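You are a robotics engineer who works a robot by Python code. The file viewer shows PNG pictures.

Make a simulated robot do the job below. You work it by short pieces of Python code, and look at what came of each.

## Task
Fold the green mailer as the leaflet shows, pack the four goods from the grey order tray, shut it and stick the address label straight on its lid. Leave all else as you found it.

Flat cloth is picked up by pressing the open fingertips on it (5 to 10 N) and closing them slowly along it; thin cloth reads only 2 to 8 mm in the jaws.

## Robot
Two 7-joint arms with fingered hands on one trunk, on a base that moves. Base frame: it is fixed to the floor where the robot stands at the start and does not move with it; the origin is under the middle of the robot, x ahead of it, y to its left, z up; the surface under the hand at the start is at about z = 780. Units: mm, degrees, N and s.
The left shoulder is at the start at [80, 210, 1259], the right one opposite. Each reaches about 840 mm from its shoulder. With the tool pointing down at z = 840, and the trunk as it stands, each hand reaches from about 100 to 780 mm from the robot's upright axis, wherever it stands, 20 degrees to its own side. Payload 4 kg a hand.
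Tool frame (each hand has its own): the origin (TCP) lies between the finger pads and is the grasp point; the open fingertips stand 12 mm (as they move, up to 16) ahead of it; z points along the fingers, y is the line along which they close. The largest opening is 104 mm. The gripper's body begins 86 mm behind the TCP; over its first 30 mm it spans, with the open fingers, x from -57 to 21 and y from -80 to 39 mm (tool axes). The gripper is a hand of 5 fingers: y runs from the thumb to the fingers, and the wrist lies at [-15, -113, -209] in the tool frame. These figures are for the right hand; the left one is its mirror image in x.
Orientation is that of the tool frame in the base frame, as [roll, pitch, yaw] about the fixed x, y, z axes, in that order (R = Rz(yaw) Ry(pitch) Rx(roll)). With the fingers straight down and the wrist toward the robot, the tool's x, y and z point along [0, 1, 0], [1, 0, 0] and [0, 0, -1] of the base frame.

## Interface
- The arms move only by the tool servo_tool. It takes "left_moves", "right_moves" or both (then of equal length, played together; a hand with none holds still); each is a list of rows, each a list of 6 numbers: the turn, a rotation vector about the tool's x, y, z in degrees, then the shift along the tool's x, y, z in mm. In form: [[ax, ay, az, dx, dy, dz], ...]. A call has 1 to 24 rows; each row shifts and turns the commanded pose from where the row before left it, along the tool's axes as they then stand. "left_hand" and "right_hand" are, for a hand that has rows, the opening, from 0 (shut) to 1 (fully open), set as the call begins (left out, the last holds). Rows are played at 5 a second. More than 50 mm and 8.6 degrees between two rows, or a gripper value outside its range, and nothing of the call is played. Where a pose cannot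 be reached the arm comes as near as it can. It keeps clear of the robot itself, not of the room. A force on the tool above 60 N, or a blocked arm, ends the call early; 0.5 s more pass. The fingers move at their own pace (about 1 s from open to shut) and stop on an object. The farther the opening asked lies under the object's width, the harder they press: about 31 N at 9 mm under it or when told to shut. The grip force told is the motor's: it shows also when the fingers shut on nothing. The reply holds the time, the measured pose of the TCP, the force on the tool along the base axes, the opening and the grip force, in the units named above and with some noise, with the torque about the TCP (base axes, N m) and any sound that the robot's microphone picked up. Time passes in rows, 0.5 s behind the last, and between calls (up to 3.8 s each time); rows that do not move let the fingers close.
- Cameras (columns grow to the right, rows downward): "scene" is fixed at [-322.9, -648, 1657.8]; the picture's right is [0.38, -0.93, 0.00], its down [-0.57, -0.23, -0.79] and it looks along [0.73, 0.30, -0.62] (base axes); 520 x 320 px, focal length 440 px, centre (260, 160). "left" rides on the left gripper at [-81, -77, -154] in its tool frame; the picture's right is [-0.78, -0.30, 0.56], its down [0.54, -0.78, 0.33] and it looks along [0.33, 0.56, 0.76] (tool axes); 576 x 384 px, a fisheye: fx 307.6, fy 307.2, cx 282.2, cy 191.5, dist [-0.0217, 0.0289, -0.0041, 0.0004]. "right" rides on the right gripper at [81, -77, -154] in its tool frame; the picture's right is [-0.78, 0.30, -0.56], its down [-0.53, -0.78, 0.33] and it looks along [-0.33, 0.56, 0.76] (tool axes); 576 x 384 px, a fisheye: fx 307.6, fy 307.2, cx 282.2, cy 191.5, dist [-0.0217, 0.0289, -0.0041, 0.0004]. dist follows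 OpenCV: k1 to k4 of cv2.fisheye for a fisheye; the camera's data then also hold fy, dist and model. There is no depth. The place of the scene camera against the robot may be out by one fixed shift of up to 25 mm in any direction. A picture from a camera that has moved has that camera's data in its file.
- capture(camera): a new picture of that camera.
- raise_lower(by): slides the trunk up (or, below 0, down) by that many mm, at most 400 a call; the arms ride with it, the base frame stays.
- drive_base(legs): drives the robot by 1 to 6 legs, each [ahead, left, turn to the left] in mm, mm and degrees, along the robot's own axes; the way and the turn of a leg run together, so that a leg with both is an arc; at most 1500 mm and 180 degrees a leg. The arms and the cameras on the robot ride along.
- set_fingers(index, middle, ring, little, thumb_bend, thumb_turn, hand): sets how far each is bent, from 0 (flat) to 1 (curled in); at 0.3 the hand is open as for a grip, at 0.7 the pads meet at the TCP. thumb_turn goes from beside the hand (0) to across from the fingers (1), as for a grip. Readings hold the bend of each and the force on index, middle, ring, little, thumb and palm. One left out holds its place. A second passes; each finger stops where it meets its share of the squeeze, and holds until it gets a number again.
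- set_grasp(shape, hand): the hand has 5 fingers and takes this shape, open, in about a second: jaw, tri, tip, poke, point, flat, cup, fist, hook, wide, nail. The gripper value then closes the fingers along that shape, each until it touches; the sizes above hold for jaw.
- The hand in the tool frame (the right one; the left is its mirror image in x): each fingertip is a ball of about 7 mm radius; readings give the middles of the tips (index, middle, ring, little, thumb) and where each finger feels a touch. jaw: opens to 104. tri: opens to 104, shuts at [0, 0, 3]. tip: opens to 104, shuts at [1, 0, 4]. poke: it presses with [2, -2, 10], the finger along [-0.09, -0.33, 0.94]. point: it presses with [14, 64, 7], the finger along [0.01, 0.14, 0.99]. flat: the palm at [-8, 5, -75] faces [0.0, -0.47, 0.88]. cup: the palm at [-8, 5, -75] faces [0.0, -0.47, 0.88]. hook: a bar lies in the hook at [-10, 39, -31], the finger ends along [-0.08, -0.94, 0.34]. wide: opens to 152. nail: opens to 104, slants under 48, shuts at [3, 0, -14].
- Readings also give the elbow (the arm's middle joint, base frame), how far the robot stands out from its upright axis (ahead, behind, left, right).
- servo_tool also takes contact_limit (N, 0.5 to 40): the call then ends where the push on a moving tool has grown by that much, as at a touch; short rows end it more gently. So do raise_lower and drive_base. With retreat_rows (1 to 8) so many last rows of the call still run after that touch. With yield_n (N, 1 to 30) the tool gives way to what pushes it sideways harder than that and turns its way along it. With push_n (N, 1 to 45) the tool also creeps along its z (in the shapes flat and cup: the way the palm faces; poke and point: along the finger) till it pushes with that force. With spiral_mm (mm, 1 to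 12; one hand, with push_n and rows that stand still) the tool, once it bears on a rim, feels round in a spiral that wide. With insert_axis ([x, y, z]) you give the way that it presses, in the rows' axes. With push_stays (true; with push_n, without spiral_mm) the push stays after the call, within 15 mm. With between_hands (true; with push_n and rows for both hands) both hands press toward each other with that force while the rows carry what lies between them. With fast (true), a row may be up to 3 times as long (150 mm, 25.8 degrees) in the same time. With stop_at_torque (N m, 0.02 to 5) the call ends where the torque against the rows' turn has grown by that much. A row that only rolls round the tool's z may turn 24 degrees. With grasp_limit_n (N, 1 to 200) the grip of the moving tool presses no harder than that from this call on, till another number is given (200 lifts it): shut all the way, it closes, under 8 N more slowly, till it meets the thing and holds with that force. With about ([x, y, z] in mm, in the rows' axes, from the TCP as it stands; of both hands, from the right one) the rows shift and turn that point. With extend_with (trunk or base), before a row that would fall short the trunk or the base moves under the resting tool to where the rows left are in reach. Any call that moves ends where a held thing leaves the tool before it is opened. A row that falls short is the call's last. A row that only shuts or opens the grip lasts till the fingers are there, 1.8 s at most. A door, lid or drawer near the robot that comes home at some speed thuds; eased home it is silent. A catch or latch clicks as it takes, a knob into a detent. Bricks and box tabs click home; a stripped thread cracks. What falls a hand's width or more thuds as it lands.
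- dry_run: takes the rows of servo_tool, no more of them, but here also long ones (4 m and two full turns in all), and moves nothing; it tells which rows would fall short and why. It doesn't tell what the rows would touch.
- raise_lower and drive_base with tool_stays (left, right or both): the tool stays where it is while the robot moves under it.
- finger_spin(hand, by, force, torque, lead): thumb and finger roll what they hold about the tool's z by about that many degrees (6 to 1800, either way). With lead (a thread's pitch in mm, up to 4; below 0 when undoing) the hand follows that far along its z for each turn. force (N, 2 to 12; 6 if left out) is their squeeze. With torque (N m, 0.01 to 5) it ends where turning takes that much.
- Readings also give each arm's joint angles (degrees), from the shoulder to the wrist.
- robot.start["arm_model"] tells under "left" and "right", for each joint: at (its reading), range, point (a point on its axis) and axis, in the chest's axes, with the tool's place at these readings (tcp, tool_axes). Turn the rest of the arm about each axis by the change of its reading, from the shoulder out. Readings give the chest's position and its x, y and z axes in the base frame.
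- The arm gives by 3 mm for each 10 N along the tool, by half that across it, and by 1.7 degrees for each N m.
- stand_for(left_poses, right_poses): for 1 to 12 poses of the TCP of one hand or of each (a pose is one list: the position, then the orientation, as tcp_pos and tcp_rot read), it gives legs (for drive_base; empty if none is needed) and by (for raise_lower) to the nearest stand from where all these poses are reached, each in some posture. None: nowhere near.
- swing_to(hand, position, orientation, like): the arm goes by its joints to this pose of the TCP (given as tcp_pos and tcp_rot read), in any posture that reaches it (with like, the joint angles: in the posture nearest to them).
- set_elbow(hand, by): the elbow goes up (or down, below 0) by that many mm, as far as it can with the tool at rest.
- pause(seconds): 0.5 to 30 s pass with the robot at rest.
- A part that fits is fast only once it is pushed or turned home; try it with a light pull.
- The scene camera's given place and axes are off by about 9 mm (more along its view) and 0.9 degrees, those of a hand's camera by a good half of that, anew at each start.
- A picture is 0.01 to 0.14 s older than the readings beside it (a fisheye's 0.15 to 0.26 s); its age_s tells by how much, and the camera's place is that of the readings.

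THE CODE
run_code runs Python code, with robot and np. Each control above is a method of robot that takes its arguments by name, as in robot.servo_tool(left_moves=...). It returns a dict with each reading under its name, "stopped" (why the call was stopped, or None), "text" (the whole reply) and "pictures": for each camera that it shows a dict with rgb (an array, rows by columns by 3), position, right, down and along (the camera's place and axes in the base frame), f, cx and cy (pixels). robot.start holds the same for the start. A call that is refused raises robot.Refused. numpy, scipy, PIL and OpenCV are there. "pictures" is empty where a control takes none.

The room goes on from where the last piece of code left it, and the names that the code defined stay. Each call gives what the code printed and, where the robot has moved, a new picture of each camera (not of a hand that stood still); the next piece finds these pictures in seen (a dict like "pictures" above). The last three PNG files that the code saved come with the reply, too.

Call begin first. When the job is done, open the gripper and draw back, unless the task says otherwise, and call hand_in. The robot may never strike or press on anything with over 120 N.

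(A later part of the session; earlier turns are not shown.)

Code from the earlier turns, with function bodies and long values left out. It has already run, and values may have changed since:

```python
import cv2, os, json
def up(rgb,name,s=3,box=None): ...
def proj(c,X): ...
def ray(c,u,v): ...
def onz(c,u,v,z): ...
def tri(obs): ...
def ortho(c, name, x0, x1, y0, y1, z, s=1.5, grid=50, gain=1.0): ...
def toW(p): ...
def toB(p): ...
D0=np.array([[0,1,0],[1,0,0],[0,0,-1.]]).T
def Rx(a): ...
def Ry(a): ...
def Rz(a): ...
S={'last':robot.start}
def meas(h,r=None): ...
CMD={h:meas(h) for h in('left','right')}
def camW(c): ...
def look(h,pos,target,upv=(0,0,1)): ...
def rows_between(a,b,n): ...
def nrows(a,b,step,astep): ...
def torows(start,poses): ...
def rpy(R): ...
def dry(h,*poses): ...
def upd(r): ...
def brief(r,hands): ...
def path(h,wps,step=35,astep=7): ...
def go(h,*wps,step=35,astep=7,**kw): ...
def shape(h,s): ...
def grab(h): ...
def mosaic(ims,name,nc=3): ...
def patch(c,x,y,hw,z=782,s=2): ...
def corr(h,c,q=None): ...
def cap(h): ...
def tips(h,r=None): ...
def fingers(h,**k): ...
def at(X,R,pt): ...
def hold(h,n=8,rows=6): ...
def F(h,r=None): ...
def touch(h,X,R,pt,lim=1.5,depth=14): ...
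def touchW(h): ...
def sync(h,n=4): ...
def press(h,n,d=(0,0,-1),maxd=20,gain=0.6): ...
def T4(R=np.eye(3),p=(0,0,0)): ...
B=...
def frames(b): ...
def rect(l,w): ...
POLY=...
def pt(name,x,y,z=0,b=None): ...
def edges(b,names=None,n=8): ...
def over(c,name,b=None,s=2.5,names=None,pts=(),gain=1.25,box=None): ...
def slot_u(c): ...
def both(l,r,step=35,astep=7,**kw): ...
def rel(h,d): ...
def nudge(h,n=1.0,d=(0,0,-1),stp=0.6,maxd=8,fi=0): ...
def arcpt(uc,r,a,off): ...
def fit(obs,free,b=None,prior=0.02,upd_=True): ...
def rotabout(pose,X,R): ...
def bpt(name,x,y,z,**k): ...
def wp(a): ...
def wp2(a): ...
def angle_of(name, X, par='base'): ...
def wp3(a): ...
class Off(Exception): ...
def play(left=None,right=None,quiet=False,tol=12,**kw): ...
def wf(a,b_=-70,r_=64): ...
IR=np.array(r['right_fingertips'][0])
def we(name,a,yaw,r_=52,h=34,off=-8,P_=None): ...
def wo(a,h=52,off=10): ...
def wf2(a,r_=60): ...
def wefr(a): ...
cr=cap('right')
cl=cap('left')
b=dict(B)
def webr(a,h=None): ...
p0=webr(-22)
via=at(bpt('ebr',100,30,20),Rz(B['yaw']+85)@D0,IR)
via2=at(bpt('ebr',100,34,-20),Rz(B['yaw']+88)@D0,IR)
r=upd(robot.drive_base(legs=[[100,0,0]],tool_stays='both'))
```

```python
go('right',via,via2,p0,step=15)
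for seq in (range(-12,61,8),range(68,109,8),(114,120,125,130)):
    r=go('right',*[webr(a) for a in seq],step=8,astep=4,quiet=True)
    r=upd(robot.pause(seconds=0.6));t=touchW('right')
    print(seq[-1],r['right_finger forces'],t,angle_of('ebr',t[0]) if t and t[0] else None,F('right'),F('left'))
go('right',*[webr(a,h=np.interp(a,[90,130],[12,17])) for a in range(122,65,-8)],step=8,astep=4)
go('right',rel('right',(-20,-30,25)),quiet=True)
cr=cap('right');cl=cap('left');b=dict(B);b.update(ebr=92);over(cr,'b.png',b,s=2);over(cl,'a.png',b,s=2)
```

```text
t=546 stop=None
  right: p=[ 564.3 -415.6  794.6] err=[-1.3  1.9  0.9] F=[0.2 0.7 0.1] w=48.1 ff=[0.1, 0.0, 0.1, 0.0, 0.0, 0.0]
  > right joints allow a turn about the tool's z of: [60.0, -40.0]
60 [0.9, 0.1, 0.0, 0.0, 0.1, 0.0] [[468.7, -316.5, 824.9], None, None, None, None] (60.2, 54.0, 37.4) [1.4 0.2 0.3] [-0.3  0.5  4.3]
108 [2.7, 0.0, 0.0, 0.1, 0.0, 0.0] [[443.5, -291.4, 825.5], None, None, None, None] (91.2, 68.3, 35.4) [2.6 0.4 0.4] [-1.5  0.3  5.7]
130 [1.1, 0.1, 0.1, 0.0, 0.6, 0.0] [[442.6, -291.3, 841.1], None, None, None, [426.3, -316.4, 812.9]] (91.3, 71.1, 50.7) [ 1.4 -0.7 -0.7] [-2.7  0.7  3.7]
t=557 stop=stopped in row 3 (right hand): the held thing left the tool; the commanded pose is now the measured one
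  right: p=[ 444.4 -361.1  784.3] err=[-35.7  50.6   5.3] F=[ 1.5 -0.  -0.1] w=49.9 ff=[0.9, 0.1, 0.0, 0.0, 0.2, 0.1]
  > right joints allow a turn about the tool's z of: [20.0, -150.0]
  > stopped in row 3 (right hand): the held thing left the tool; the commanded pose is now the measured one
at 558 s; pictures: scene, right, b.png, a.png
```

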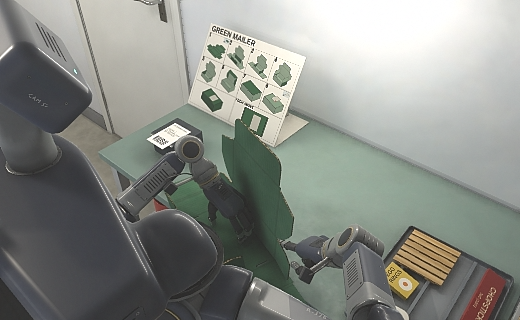

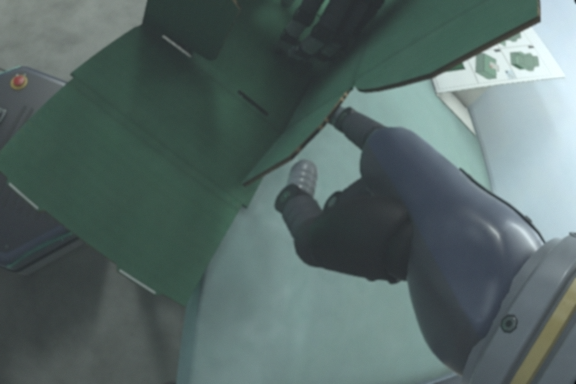

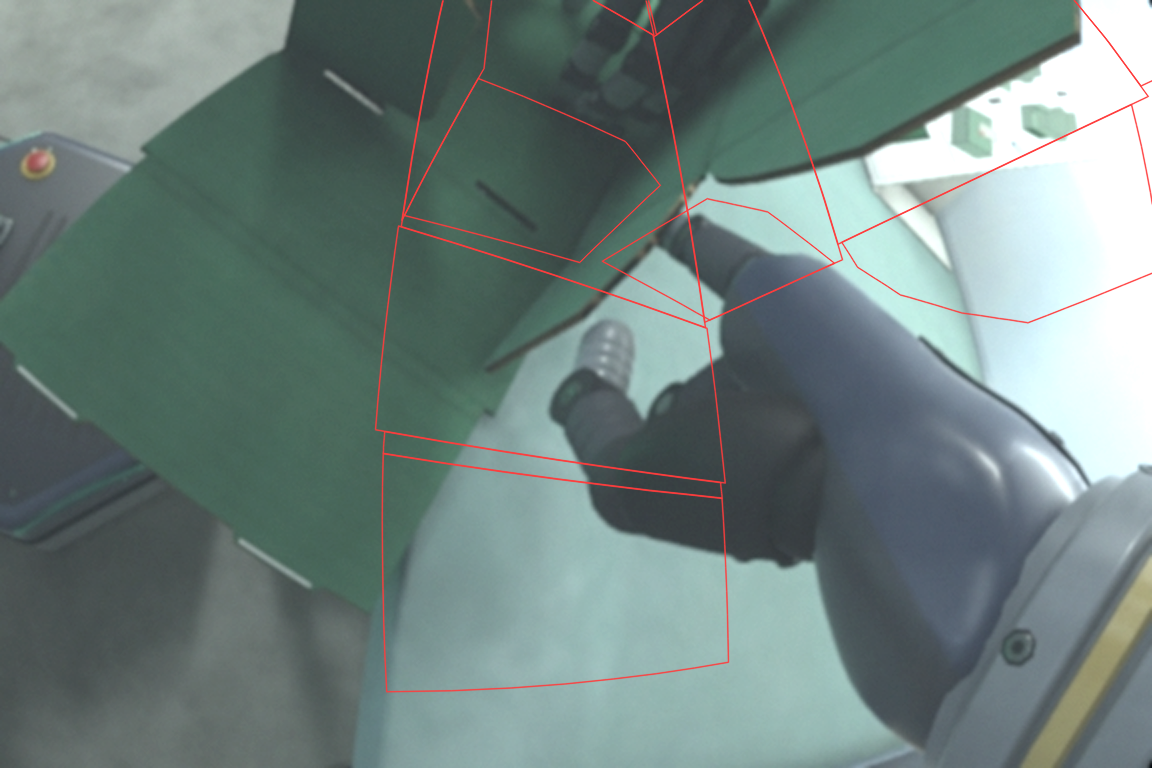

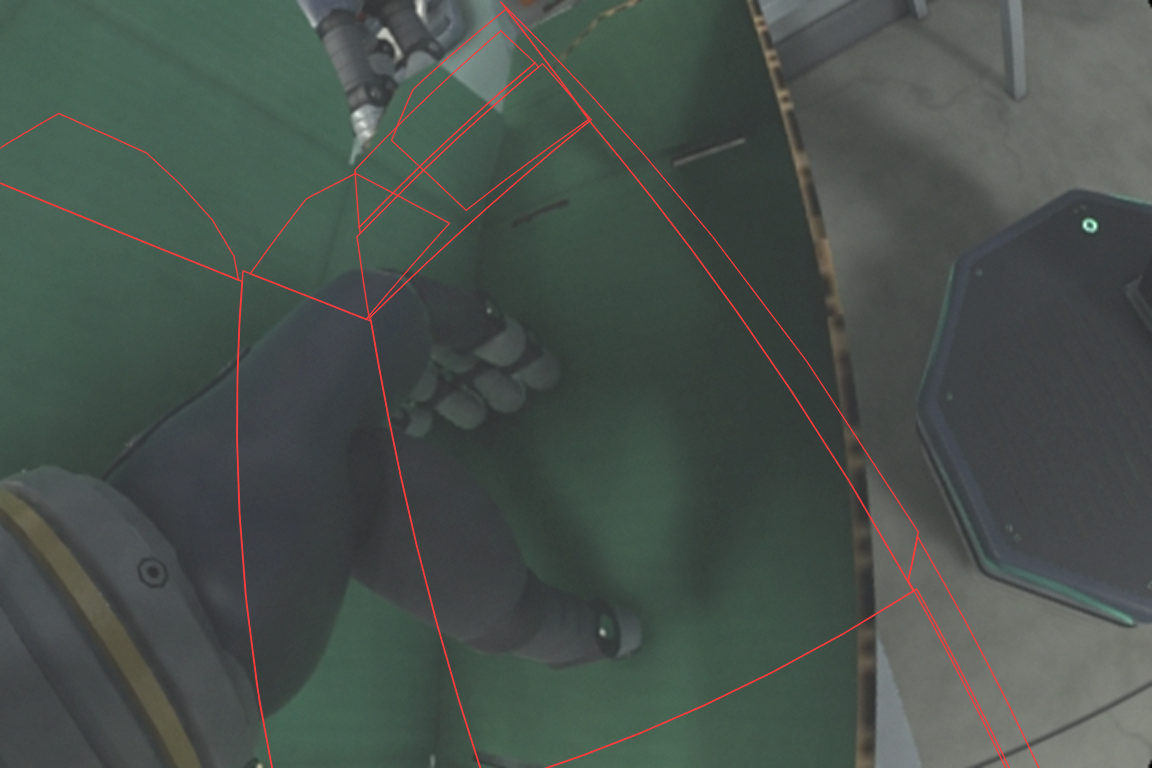

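```python
print(S['last']['left_finger forces'],touchW('left'),touchW('right'))
press('left',13);print(touchW('left'))
cr=cap('right');cl=cap('left')
B.update(yaw=-18,u=385,v=-170,ebr=15)
b=fit([(cl,'base',-56,-111.5,372,70),(cl,'base',-25,-111.5,337,82),(cl,'base',26,-111.5,284,101),(cl,'base',57,-111.5,257,112),(cr,'base',-56,-111.5,162,36),(cr,'base',57,-111.5,267,114),(cr,'sr',76,-77,71,75),(cr,'sr',76,77,247,208),(cr,'ebr',72,3,243,185),(cr,'ebr',72,57,293,157),(cr,'wr',65,119,540,19),(cr,'wr',0,2,357,88)],['u','v','yaw','back','ebr','wr'])
over(cr,'b.png',s=2);over(cl,'a.png',s=2)
def com(b=None):
    b=b or B;Fm=frames(b);m=0;c=0
    for k,Pg in POLY.items():
        A=cv2.contourArea(Pg.astype(np.float32));mm=cv2.moments(Pg.astype(np.float32));c=c+A*(Fm[k]@[mm['m10']/mm['m00'],mm['m01']/mm['m00'],0,1])[:3];m+=A
    return c/m
print(com())
```

```text
[0.1, 1.6, 0.0, 1.4, 0.1, 0.1] [None, [421.8, -192.0, 783.3], None, [459.5, -192.7, 806.6], None] [[433.3, -291.2, 838.1], None, None, None, None]
t=562 stop=None
  left: p=[ 413.2 -144.8  793.7] err=[ 1.7 -2.9 12.3] F=[-0.7  0.3 11.6] w=81.9 ff=[0.1, 5.9, 0.0, 0.0, 6.4, 0.1]
  > left joints allow a turn about the tool's z of: [160.0, -140.0]
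Traceback (most recent call last):
  File "code68", line 3, in <module>
    press('left',13);print(touchW('left'))
    ~~~~~^^^^^^^^^^^
  File "code23", line 9, in press
    play(**{h:[(CMD[h][0]+d*s,CMD[h][1])]},quiet=True)
    ~~~~^^^^^^^^^^^^^^^^^^^^^^^^^^^^^^^^^^^^^^^^^^^^^^
  File "code52", line 18, in play
    raise Off('pose mismatch')
Off: pose mismatch
at 562 s; pictures: scene, right
```

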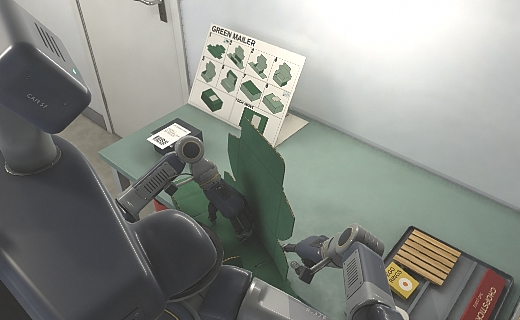

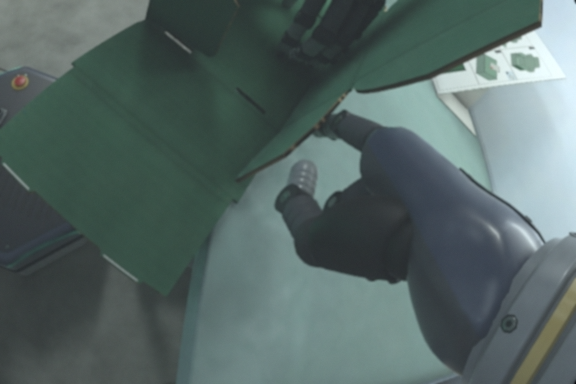

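```python
cr=cap('right');cl=cap('left')
up(cl['rgb'],'c.png',2)
B.update(yaw=-18,u=385,v=-170,ebr=15)
b=fit([(cr,'base',-56,-111.5,165,33),(cr,'base',57,-111.5,265,112),(cr,'sr',76,-77,72,66),(cr,'sr',76,77,237,202),(cr,'ebr',72,3,236,180),(cr,'ebr',72,57,290,154),(cr,'wr',65,119,542,25),(cr,'wr',0,2,357,90)],['u','v','yaw','back','ebr','wr'])
over(cr,'b.png',s=2);over(cl,'a.png',s=2)
def com(b=None):
    b=b or B;Fm=frames(b);m=0;c=0
    for k,Pg in POLY.items():
        A=cv2.contourArea(Pg.astype(np.float32));mm=cv2.moments(Pg.astype(np.float32));c=c+A*(Fm[k]@[mm['m10']/mm['m00'],mm['m01']/mm['m00'],0,1])[:3];m+=A
    return c/m
print(com(),touchW('left'),touchW('right'))
```

```text
{'u': 393.8, 'v': -153.7, 'yaw': -20.1, 'back': 81.2, 'ebr': 9.2, 'wr': 9.8} res [-1. -3.  1.  1. -1. -1.  3. -0. -1.  0.  0.  0.  4. -0.  4. -6.]
[ 424.  -163.8  845.3] [None, [424.7, -192.4, 782.8], None, None, [404.1, -90.7, 783.6]] None
at 562 s; pictures: c.png, b.png, a.png
```

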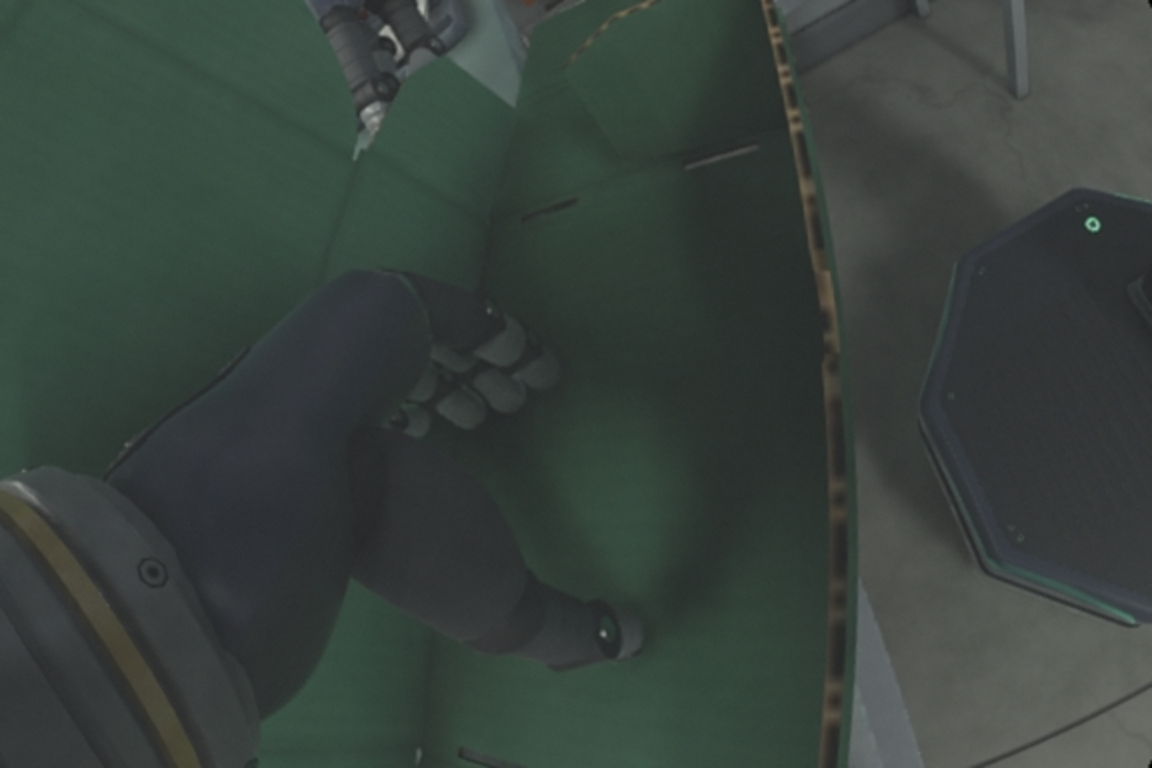

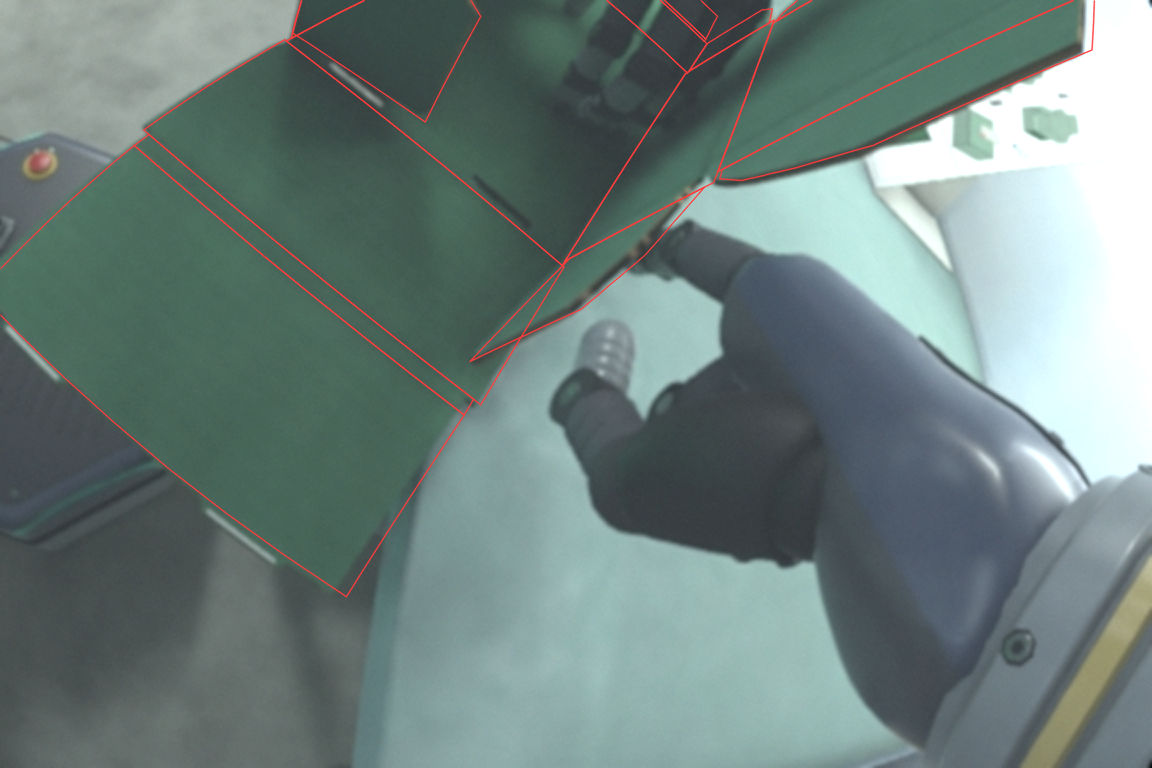

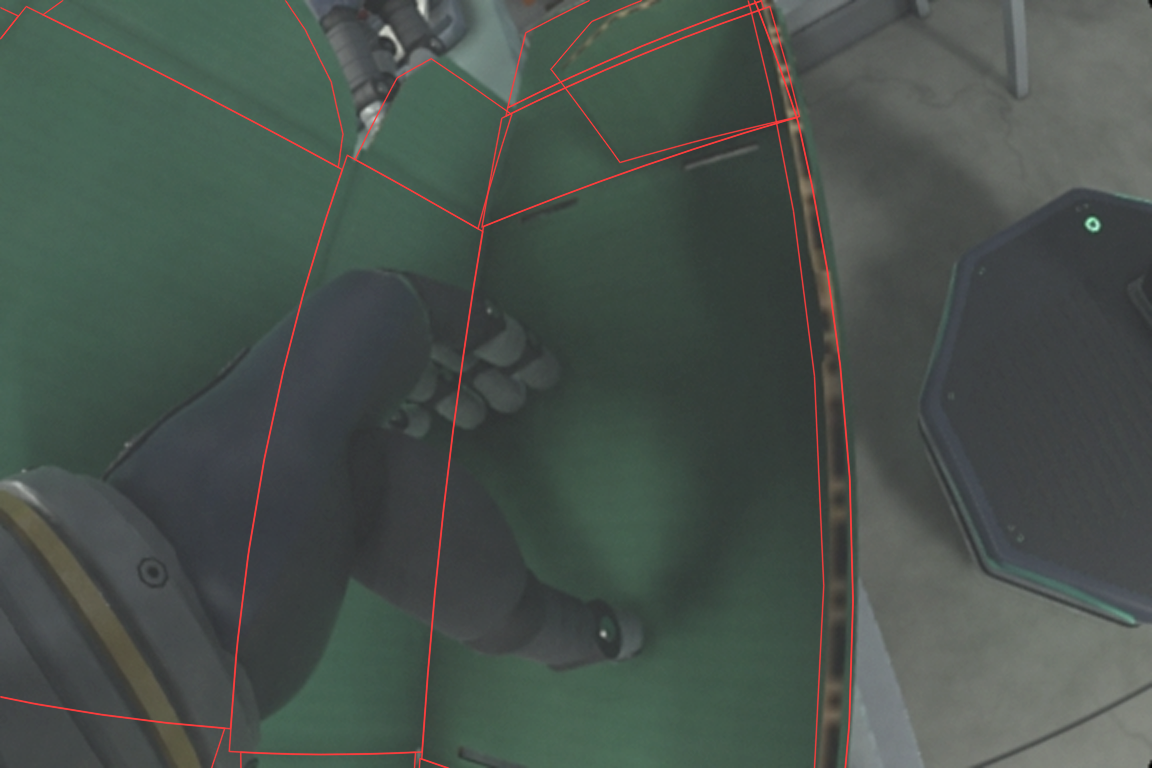

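```python
hold('left',15,8)
def webr(a,h=None): return we('ebr',a,np.interp(a,[0,60,130],[100,88,65]),h=np.interp(a,[-20,50,130],[34,38,18]) if h is None else h,r_=58)
go('right',webr(-15),step=8)
for seq in (range(-8,33,8),range(40,73,8),range(80,109,7),(114,120,125,130)):
    r=go('right',*[webr(a) for a in seq],step=8,astep=4,quiet=True)
    r=upd(robot.pause(seconds=0.6));t=touchW('right')
    print(seq[-1],r['right_finger forces'],t,angle_of('ebr',t[0]) if t and t[0] else None,F('right'),F('left'))
    if F('left')[2]<10 or max(r['right_finger forces'])>3: break
cr=cap('right');cl=cap('left');b=dict(B);b.update(ebr=seq[-1]);over(cr,'b.png',b,s=2);over(cl,'a.png',b,s=2)
```

```text
t=564 stop=None
  left: p=[ 413.2 -145.1  793.6] err=[ 0.  -0.3 -0.1] F=[-1.  -0.2 13.9] w=81.8 ff=[0.0, 6.5, 0.0, 0.1, 7.7, 0.0]
  > left joints allow a turn about the tool's z of: [160.0, -140.0]
t=566 stop=None
  right: p=[ 426.6 -442.6  793.1] err=[-1.7 -1.7  1.3] F=[-0.1  0.1 -0.1] w=47.9 ff=[0.1, 0.1, 0.0, 0.0, 0.0, 0.0]
  > right joints allow a turn about the tool's z of: [30.0, -130.0]
32 [1.0, 0.0, 0.0, 0.0, 0.0, 0.2] [[385.3, -315.7, 827.3], None, None, None, None] (40.6, 53.4, 40.5) [ 0.3 -0.8  0.5] [-1.8 -0.7 13.7]
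72 [0.8, 0.1, 0.0, 0.1, 0.0, 0.1] [[370.3, -286.6, 818.1], None, None, None, None] (72.2, 60.1, 27.7) [-0.2 -0.1 -0.4] [-0.5 -0.2 14.8]
108 [1.0, 0.0, 0.1, 0.1, 0.0, 0.0] [[398.1, -255.3, 825.9], None, None, None, None] (115.4, 47.9, 37.7) [-0.7 -1.6 -0.6] [-0.5  0.2 14. ]
130 [1.4, 0.0, 0.0, 0.0, 0.0, 0.1] [[399.1, -249.9, 800.1], None, None, None, None] (122.9, 47.9, 12.1) [-2.1 -0.  -0.6] [-1.2  0.  14.3]
at 578 s; pictures: scene, right, b.png, a.png
```

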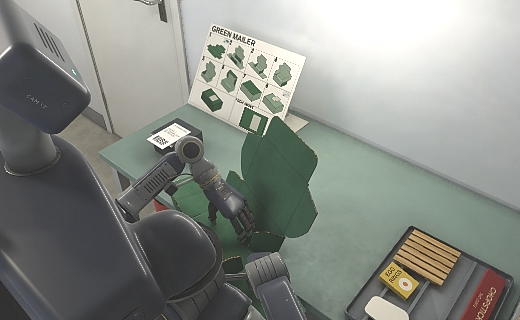

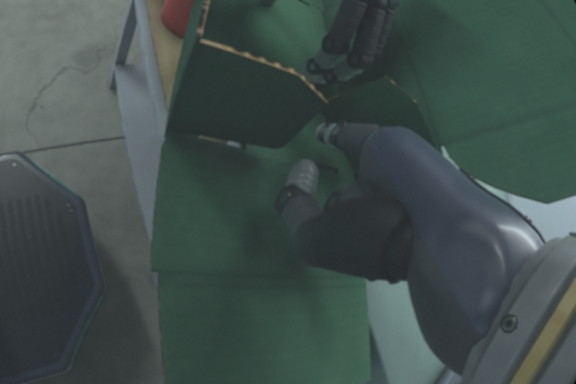

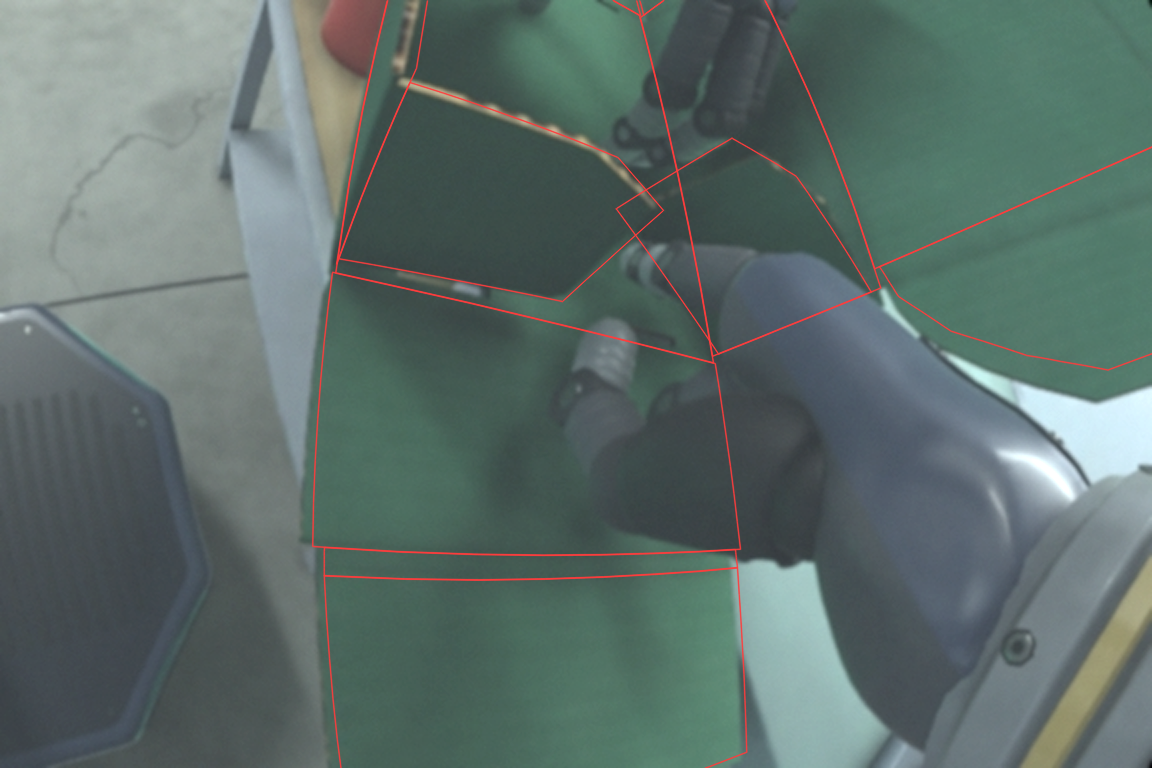

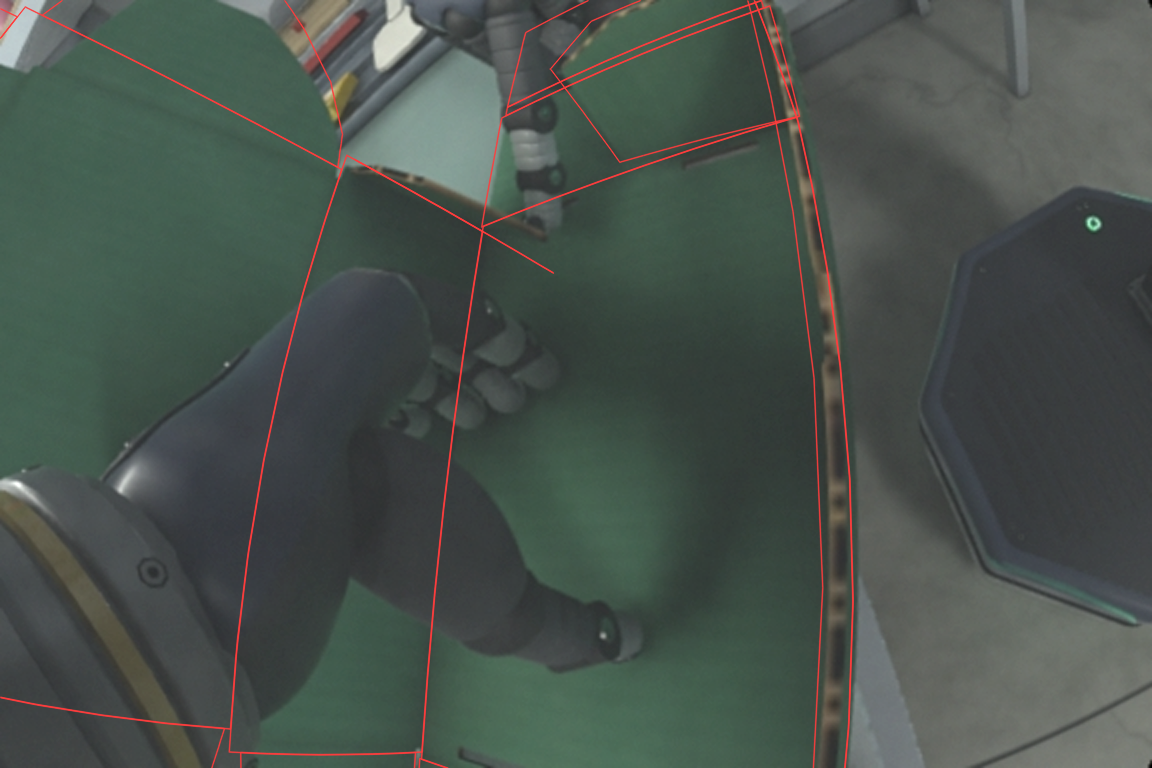

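```python
go('right',webr(136,20),webr(141,20),step=5,quiet=True);upd(robot.pause(seconds=0.6));t=touchW('right');print(t,angle_of('ebr',t[0]),F('right'))
go('right',*[webr(a,h=19) for a in range(134,69,-8)],step=8,astep=4)
go('right',rel('right',(-20,-30,25)),quiet=True)
cr=cap('right');cl=cap('left');b=dict(B);b.update(ebr=90);over(cr,'b.png',b,s=2);over(cl,'a.png',b,s=2)
```

```text
Traceback (most recent call last):
  File "code71", line 2, in <module>
    go('right',webr(136,20),webr(141,20),step=5,quiet=True);upd(robot.pause(seconds=0.6));t=touchW('right');print(t,angle_of('ebr',t[0]),F('right'))
                                                                                                                                   ~^^^
TypeError: 'NoneType' object is not subscriptable
at 580 s; pictures: scene, right
```

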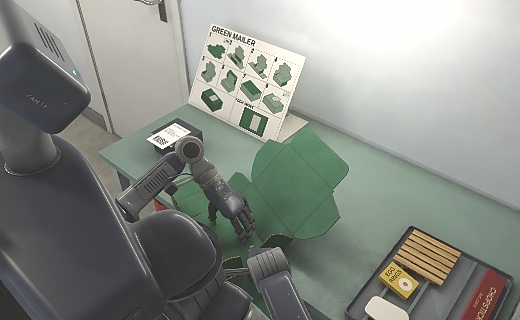

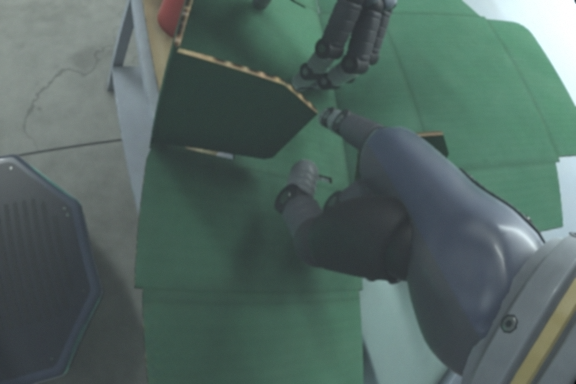

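```python
go('right',rel('right',(-25,-45,15)),rel('right',(-40,-90,70)),step=12)
cr=cap('right');cl=cap('left');B.update(back=40,ebr=85);over(cr,'b.png',s=2);over(cl,'a.png',s=2)
```

```text
t=583 stop=None
  right: p=[ 304.2 -402.1  856.3] err=[-1.  -2.2 -1.4] F=[-1.2  1.4  0.9] w=48.1 ff=[0.0, 0.0, 0.0, 0.0, 0.0, 0.0]
  > right joints allow a turn about the tool's z of: [30.0, 0.0]
at 583 s; pictures: scene, right, b.png, a.png
```

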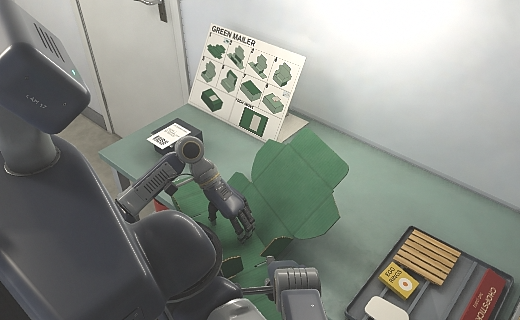

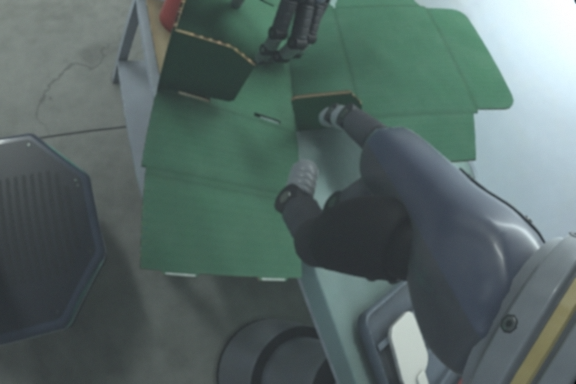

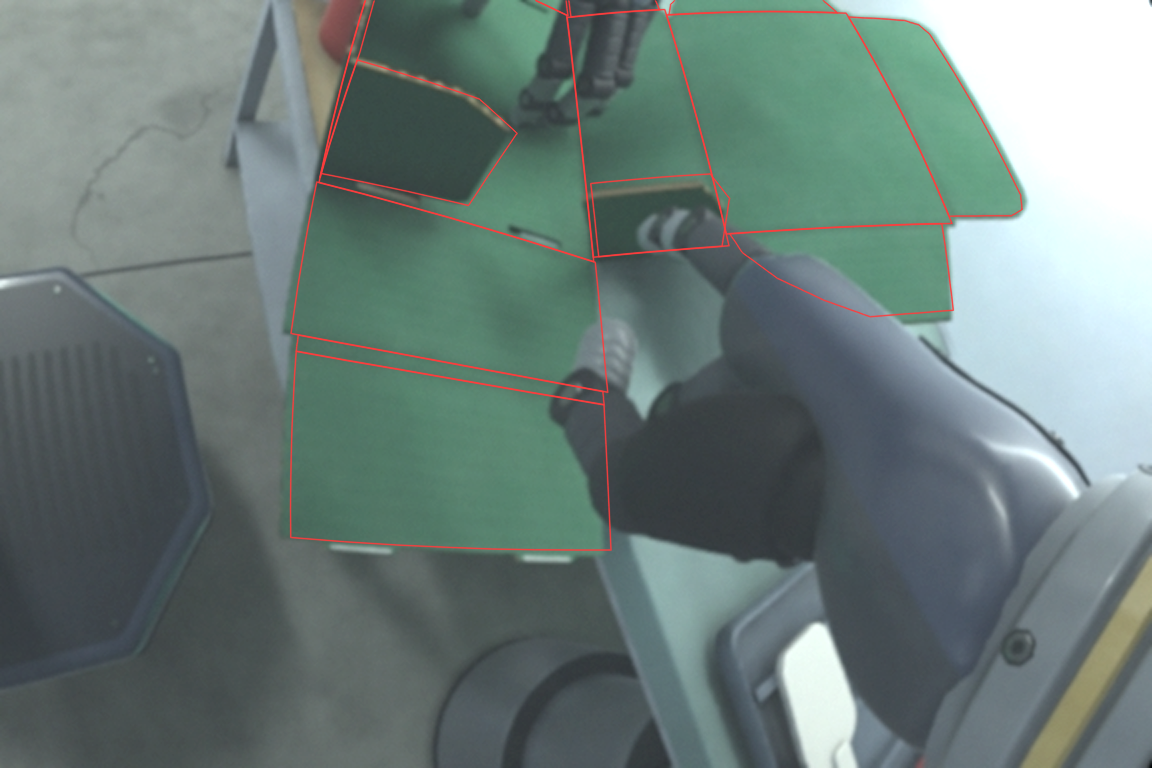

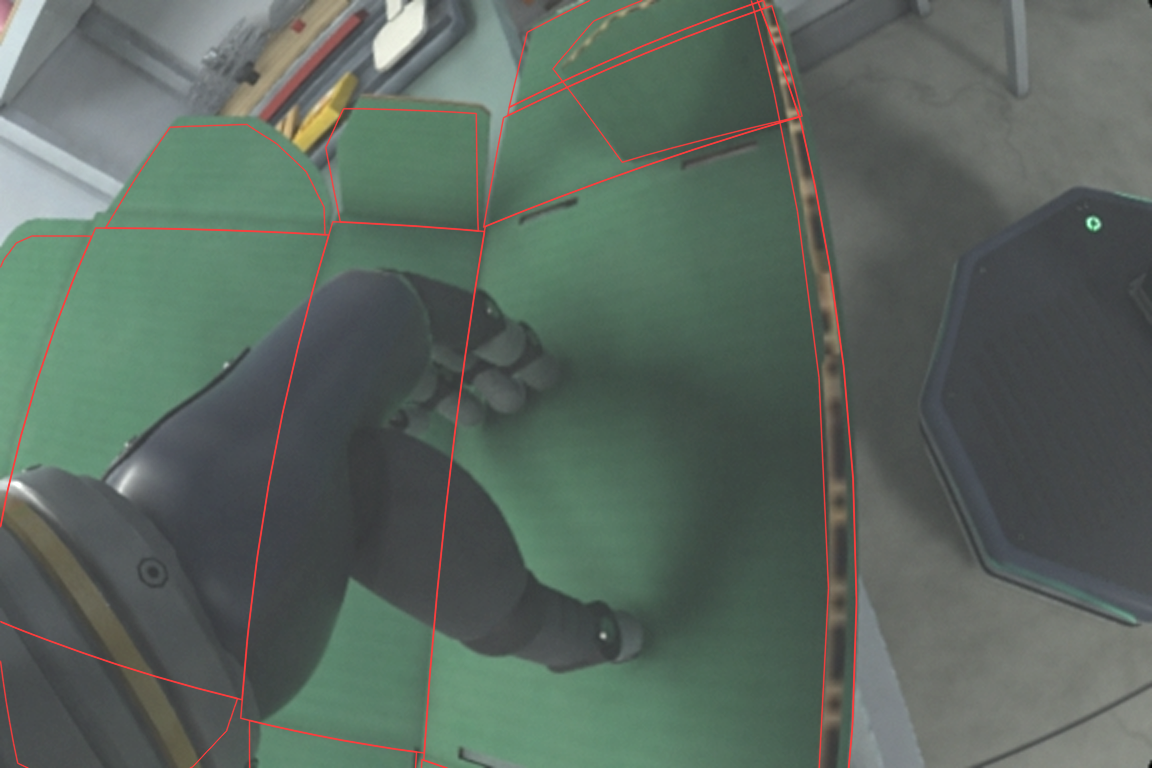

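```python
B.update(back=41,ebr=81)
Rs=Rz(B['yaw']+65)@Ry(38)@D0
def wo(a,x=54,off=10): return at(bpt('ebr',x,32,off,ebr=a),Rs,IR)
p0=wo(92);pu=(p0[0]+[-15,-5,55],p0[1])
dry('right',pu,p0,wo(45),wo(-15))
go('right',(CMD['right'][0]+[20,0,40],None),pu,step=20,quiet=True)
go('right',p0,step=8,contact_limit=2)
go('right',*[wo(a) for a in range(84,-21,-8)],step=8)
go('right',wo(20),rel('right',(-20,-10,70)),quiet=True)
cr=cap('right');B.update(ebr=-3);over(cr,'b.png',s=2)
```

```text
every row is in reach
right fingertips at the last pose, as now bent (base frame): [[292.0, -472.0, 799.0], [250.0, -515.0, 889.0], [257.0, -528.0, 895.0], [264.0, -538.0, 898.0], [248.0, -484.0, 842.0]]
t=588 stop=None
  right: p=[ 365.7 -342.   882.5] err=[-1.2 -0.9 -1.8] F=[0.2 0.4 0. ] w=48.2 ff=[0.1, 0.1, 0.0, 0.1, 0.0, 0.1]
  > right joints allow a turn about the tool's z of: [140.0, -130.0]
t=592 stop=None
  right: p=[ 380.9 -418.7  836.9] err=[-1.8 -1.5 -0.1] F=[-0.8 -0.1  0.9] w=47.4 ff=[1.5, 0.0, 0.0, 0.0, 0.0, 0.0]
  > right joints allow a turn about the tool's z of: [160.0, -130.0]
at 593 s; pictures: scene, right, b.png
```

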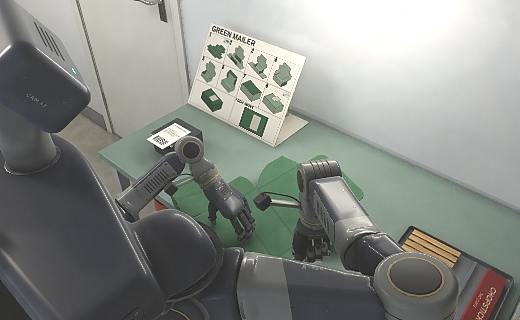

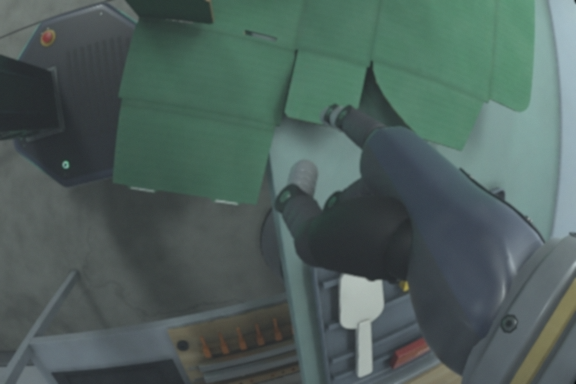

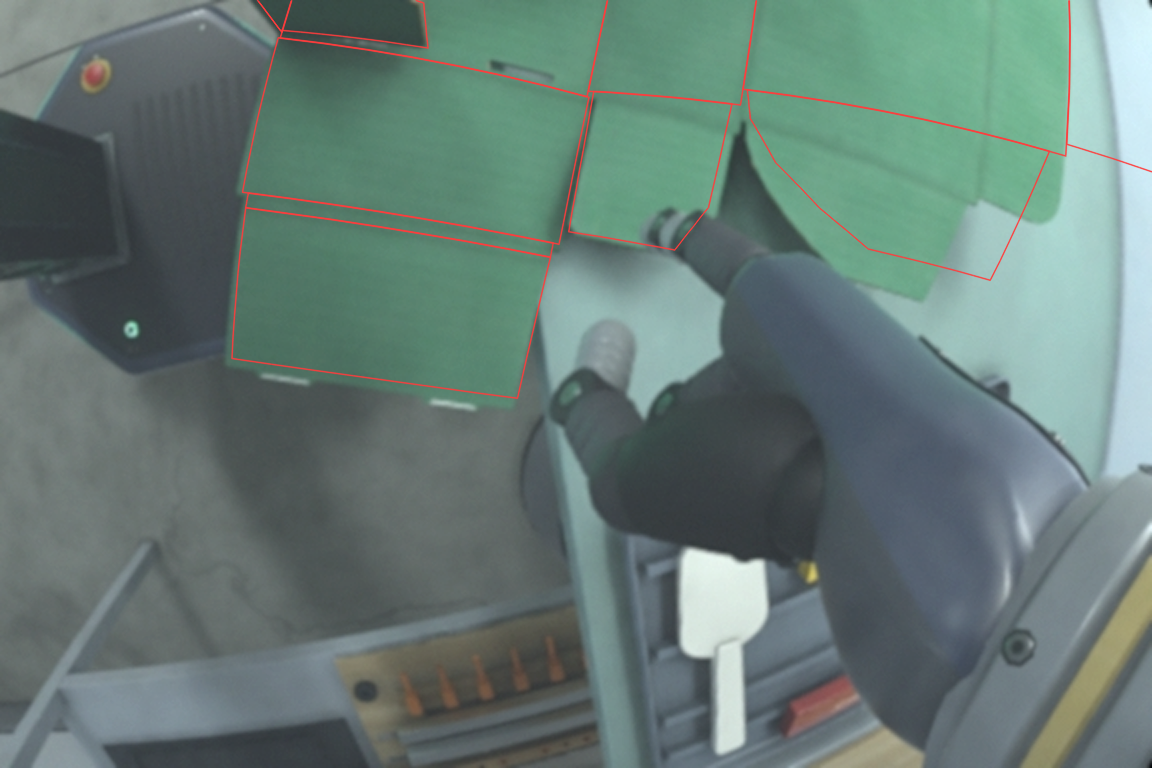

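```python
B.update(back=15,ebr=10)
b=fit([(cr,'base',57,-111.5,277,38),(cr,'sr',76,-77,120,97),(cr,'sr',76,77,279,123),(cr,'ebr',72,3,286,116),(cr,'ebr',0,3,297,49),(cr,'wr',65,119,462,149),(cr,'wr',0,2,372,62),(cr,'lid',149,-106.5,491,101),(cr,'ir',73,71,257,203)],['u','v','yaw','back','ebr','wr'])
over(cr,'b.png',s=2);print(pt('wr',65,90),pt('wr',45,34),com())
```

```text
{'u': 396.2, 'v': -156.4, 'yaw': -20.9, 'back': 16.9, 'ebr': 9.9, 'wr': 3.6} res [-0.  2.  1. -1.  0.  2. -3. -0.  1. -0.  0.  0.  0. -3. -0. -0. -0.  0.]
[ 552.7 -399.8  835.4] [ 510.4 -362.3  817.2] [ 470.8 -184.   804.8]
at 593 s; pictures: b.png
```

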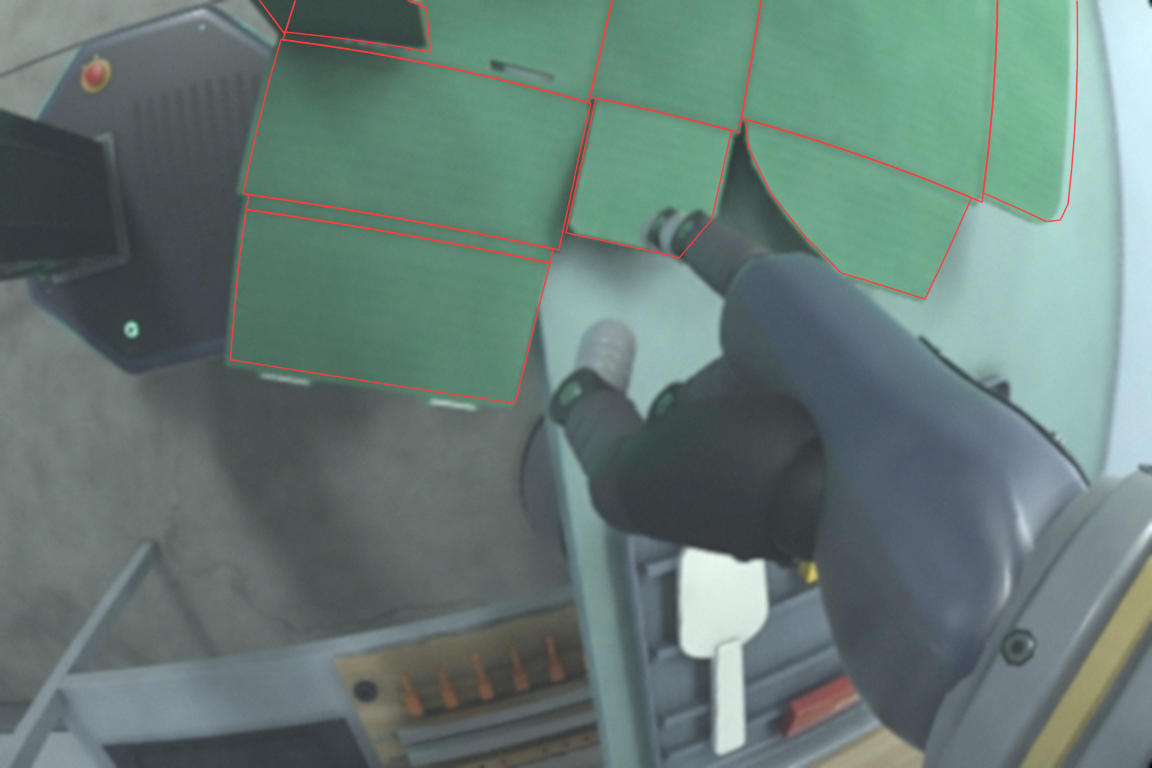

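```python
def wq(a,r_,b_,off,yaw,pit): return at(bpt('back',r_,b_,off,back=a),Rz(B['yaw']+yaw)@Ry(pit)@D0,IR)
p0=wq(17,162,-188,-15,90,2)
seq=[wq(17,162,-155,-15,90,2),wq(24,155,-145,-15,90,-2),wq(32,138,-125,-16,92,-10),wq(42,115,-104,-14,95,-18),wq(52,105,-98,-10,98,-18),wq(62,105,-95,-8,100,-16),wq(72,100,-85,-8,104,-14),wq(82,100,-75,-8,106,-12)]
dry('right',(p0[0]+[0,0,60],p0[1]),p0,*seq)
go('right',(p0[0]+[0,0,60],p0[1]),step=20,quiet=True)
go('right',p0,step=8,contact_limit=2)
go('right',*seq[:4],step=8,astep=3);print(touchW('right'),F('left'))
go('right',*seq[4:],step=8,astep=3);print(touchW('right'),F('left'),S['last']['left_finger forces'])
cr=cap('right');b=dict(B);b.update(back=78);over(cr,'b.png',b,s=2)
```

```text
every row is in reach
right fingertips at the last pose, as now bent (base frame): [[347.0, -399.0, 879.0], [323.0, -504.0, 894.0], [335.0, -514.0, 898.0], [346.0, -519.0, 902.0], [315.0, -452.0, 873.0]]
t=598 stop=None
  right: p=[ 525.3 -507.8  797.2] err=[-0.9 -0.4 -0.5] F=[-0.5  0.8 -0.4] w=48.1 ff=[0.1, 0.0, 0.1, 0.0, 0.0, 0.0]
  > right joints allow a turn about the tool's z of: [230.0, -100.0]
t=602 stop=None
  right: p=[ 506.3 -397.5  799.9] err=[-0.9 -1.  -0.4] F=[ 1.3  0.3 -0.6] w=50.7 ff=[0.8, 0.0, 0.1, 0.0, 0.1, 0.1]
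  > right joints allow a turn about the tool's z of: [40.0, -110.0]
[[502.4, -347.3, 874.8], None, None, None, None] [-0.7 -0.5 13.8]
t=605 stop=None
  right: p=[ 463.7 -347.5  839.8] err=[-1.2  1.  -0.7] F=[ 1.8 -1.3  1.1] w=47.1 ff=[1.2, 0.0, 0.1, 0.0, 0.0, 0.0]
  > right joints allow a turn about the tool's z of: [200.0, -130.0]
[[455.1, -293.7, 900.7], None, None, None, None] [-0.3 -0.5 14.4] [0.0, 6.6, 0.0, 0.0, 7.3, 0.0]
at 605 s; pictures: scene, right, b.png
```

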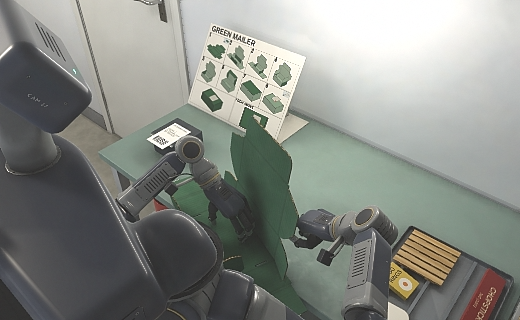

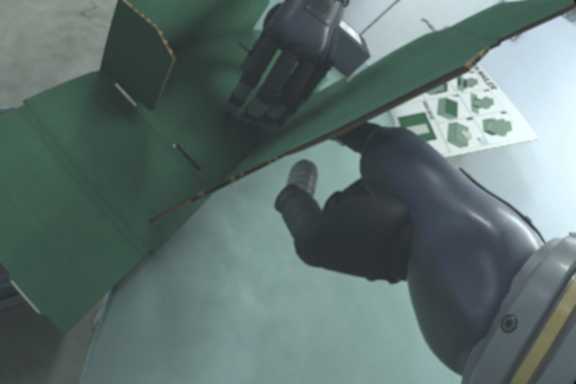

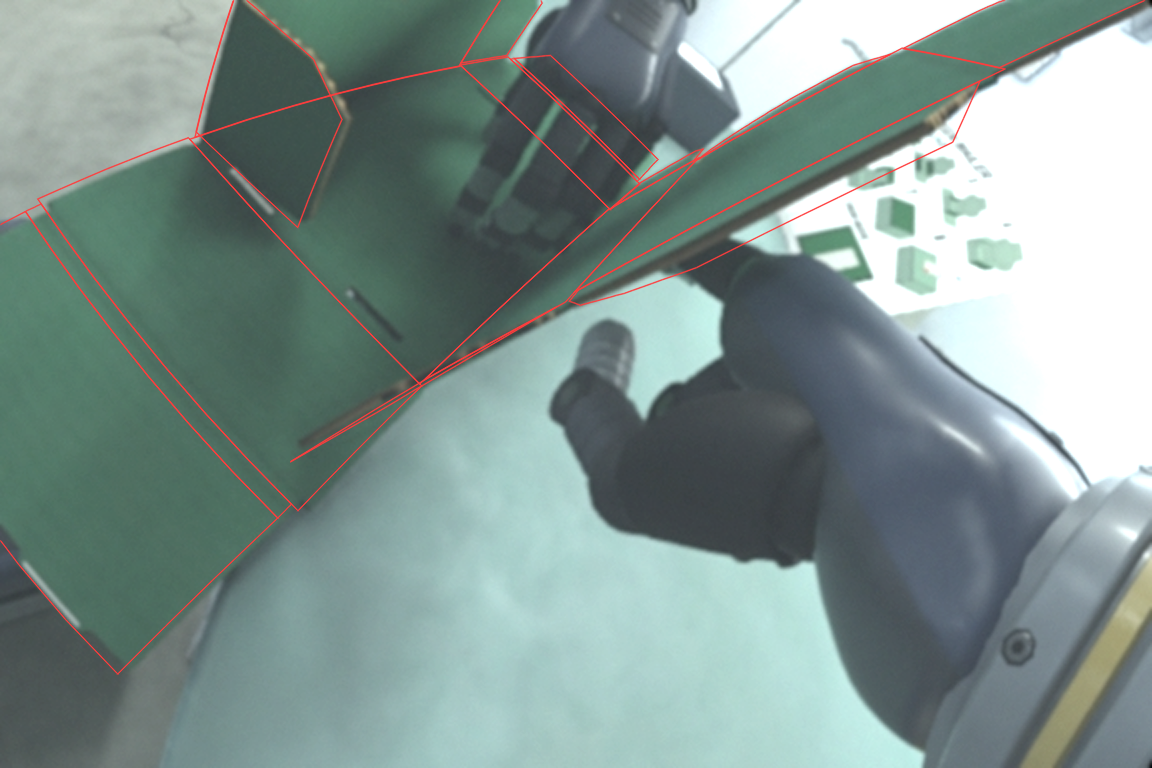

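```python
go('right',*seq[::-1][1:5],wq(33,140,-135,-16,92,-8),wq(28,150,-190,-15,90,2),step=10,astep=3)
go('right',rel('right',(-10,-20,70)),quiet=True)
go('left',rel('left',(0,0,15)),rel('left',(-15,10,100)),step=15)
cr=cap('right');cl=cap('left');B.update(back=45);over(cr,'b.png',s=2);over(cl,'a.png',s=2)
```

```text
t=611 stop=None
  right: p=[ 506.4 -502.5  821.3] err=[-0.5 -0.2 -0.5] F=[ 0.1  0.4 -0.4] w=48.3 ff=[0.0, 0.0, 0.0, 0.1, 0.0, 0.0]
  > right joints allow a turn about the tool's z of: [220.0, -110.0]
t=614 stop=None
  left: p=[ 396.4 -132.5  885.3] err=[-1.8  2.6 -8.3] F=[-0.3  0.1 -0.3] w=84.3 ff=[0.0, 0.0, 0.0, 0.1, 0.0, 0.0]
  > left joints allow a turn about the tool's z of: [170.0, -270.0]
at 614 s; pictures: scene, right, left, b.png, a.png
```

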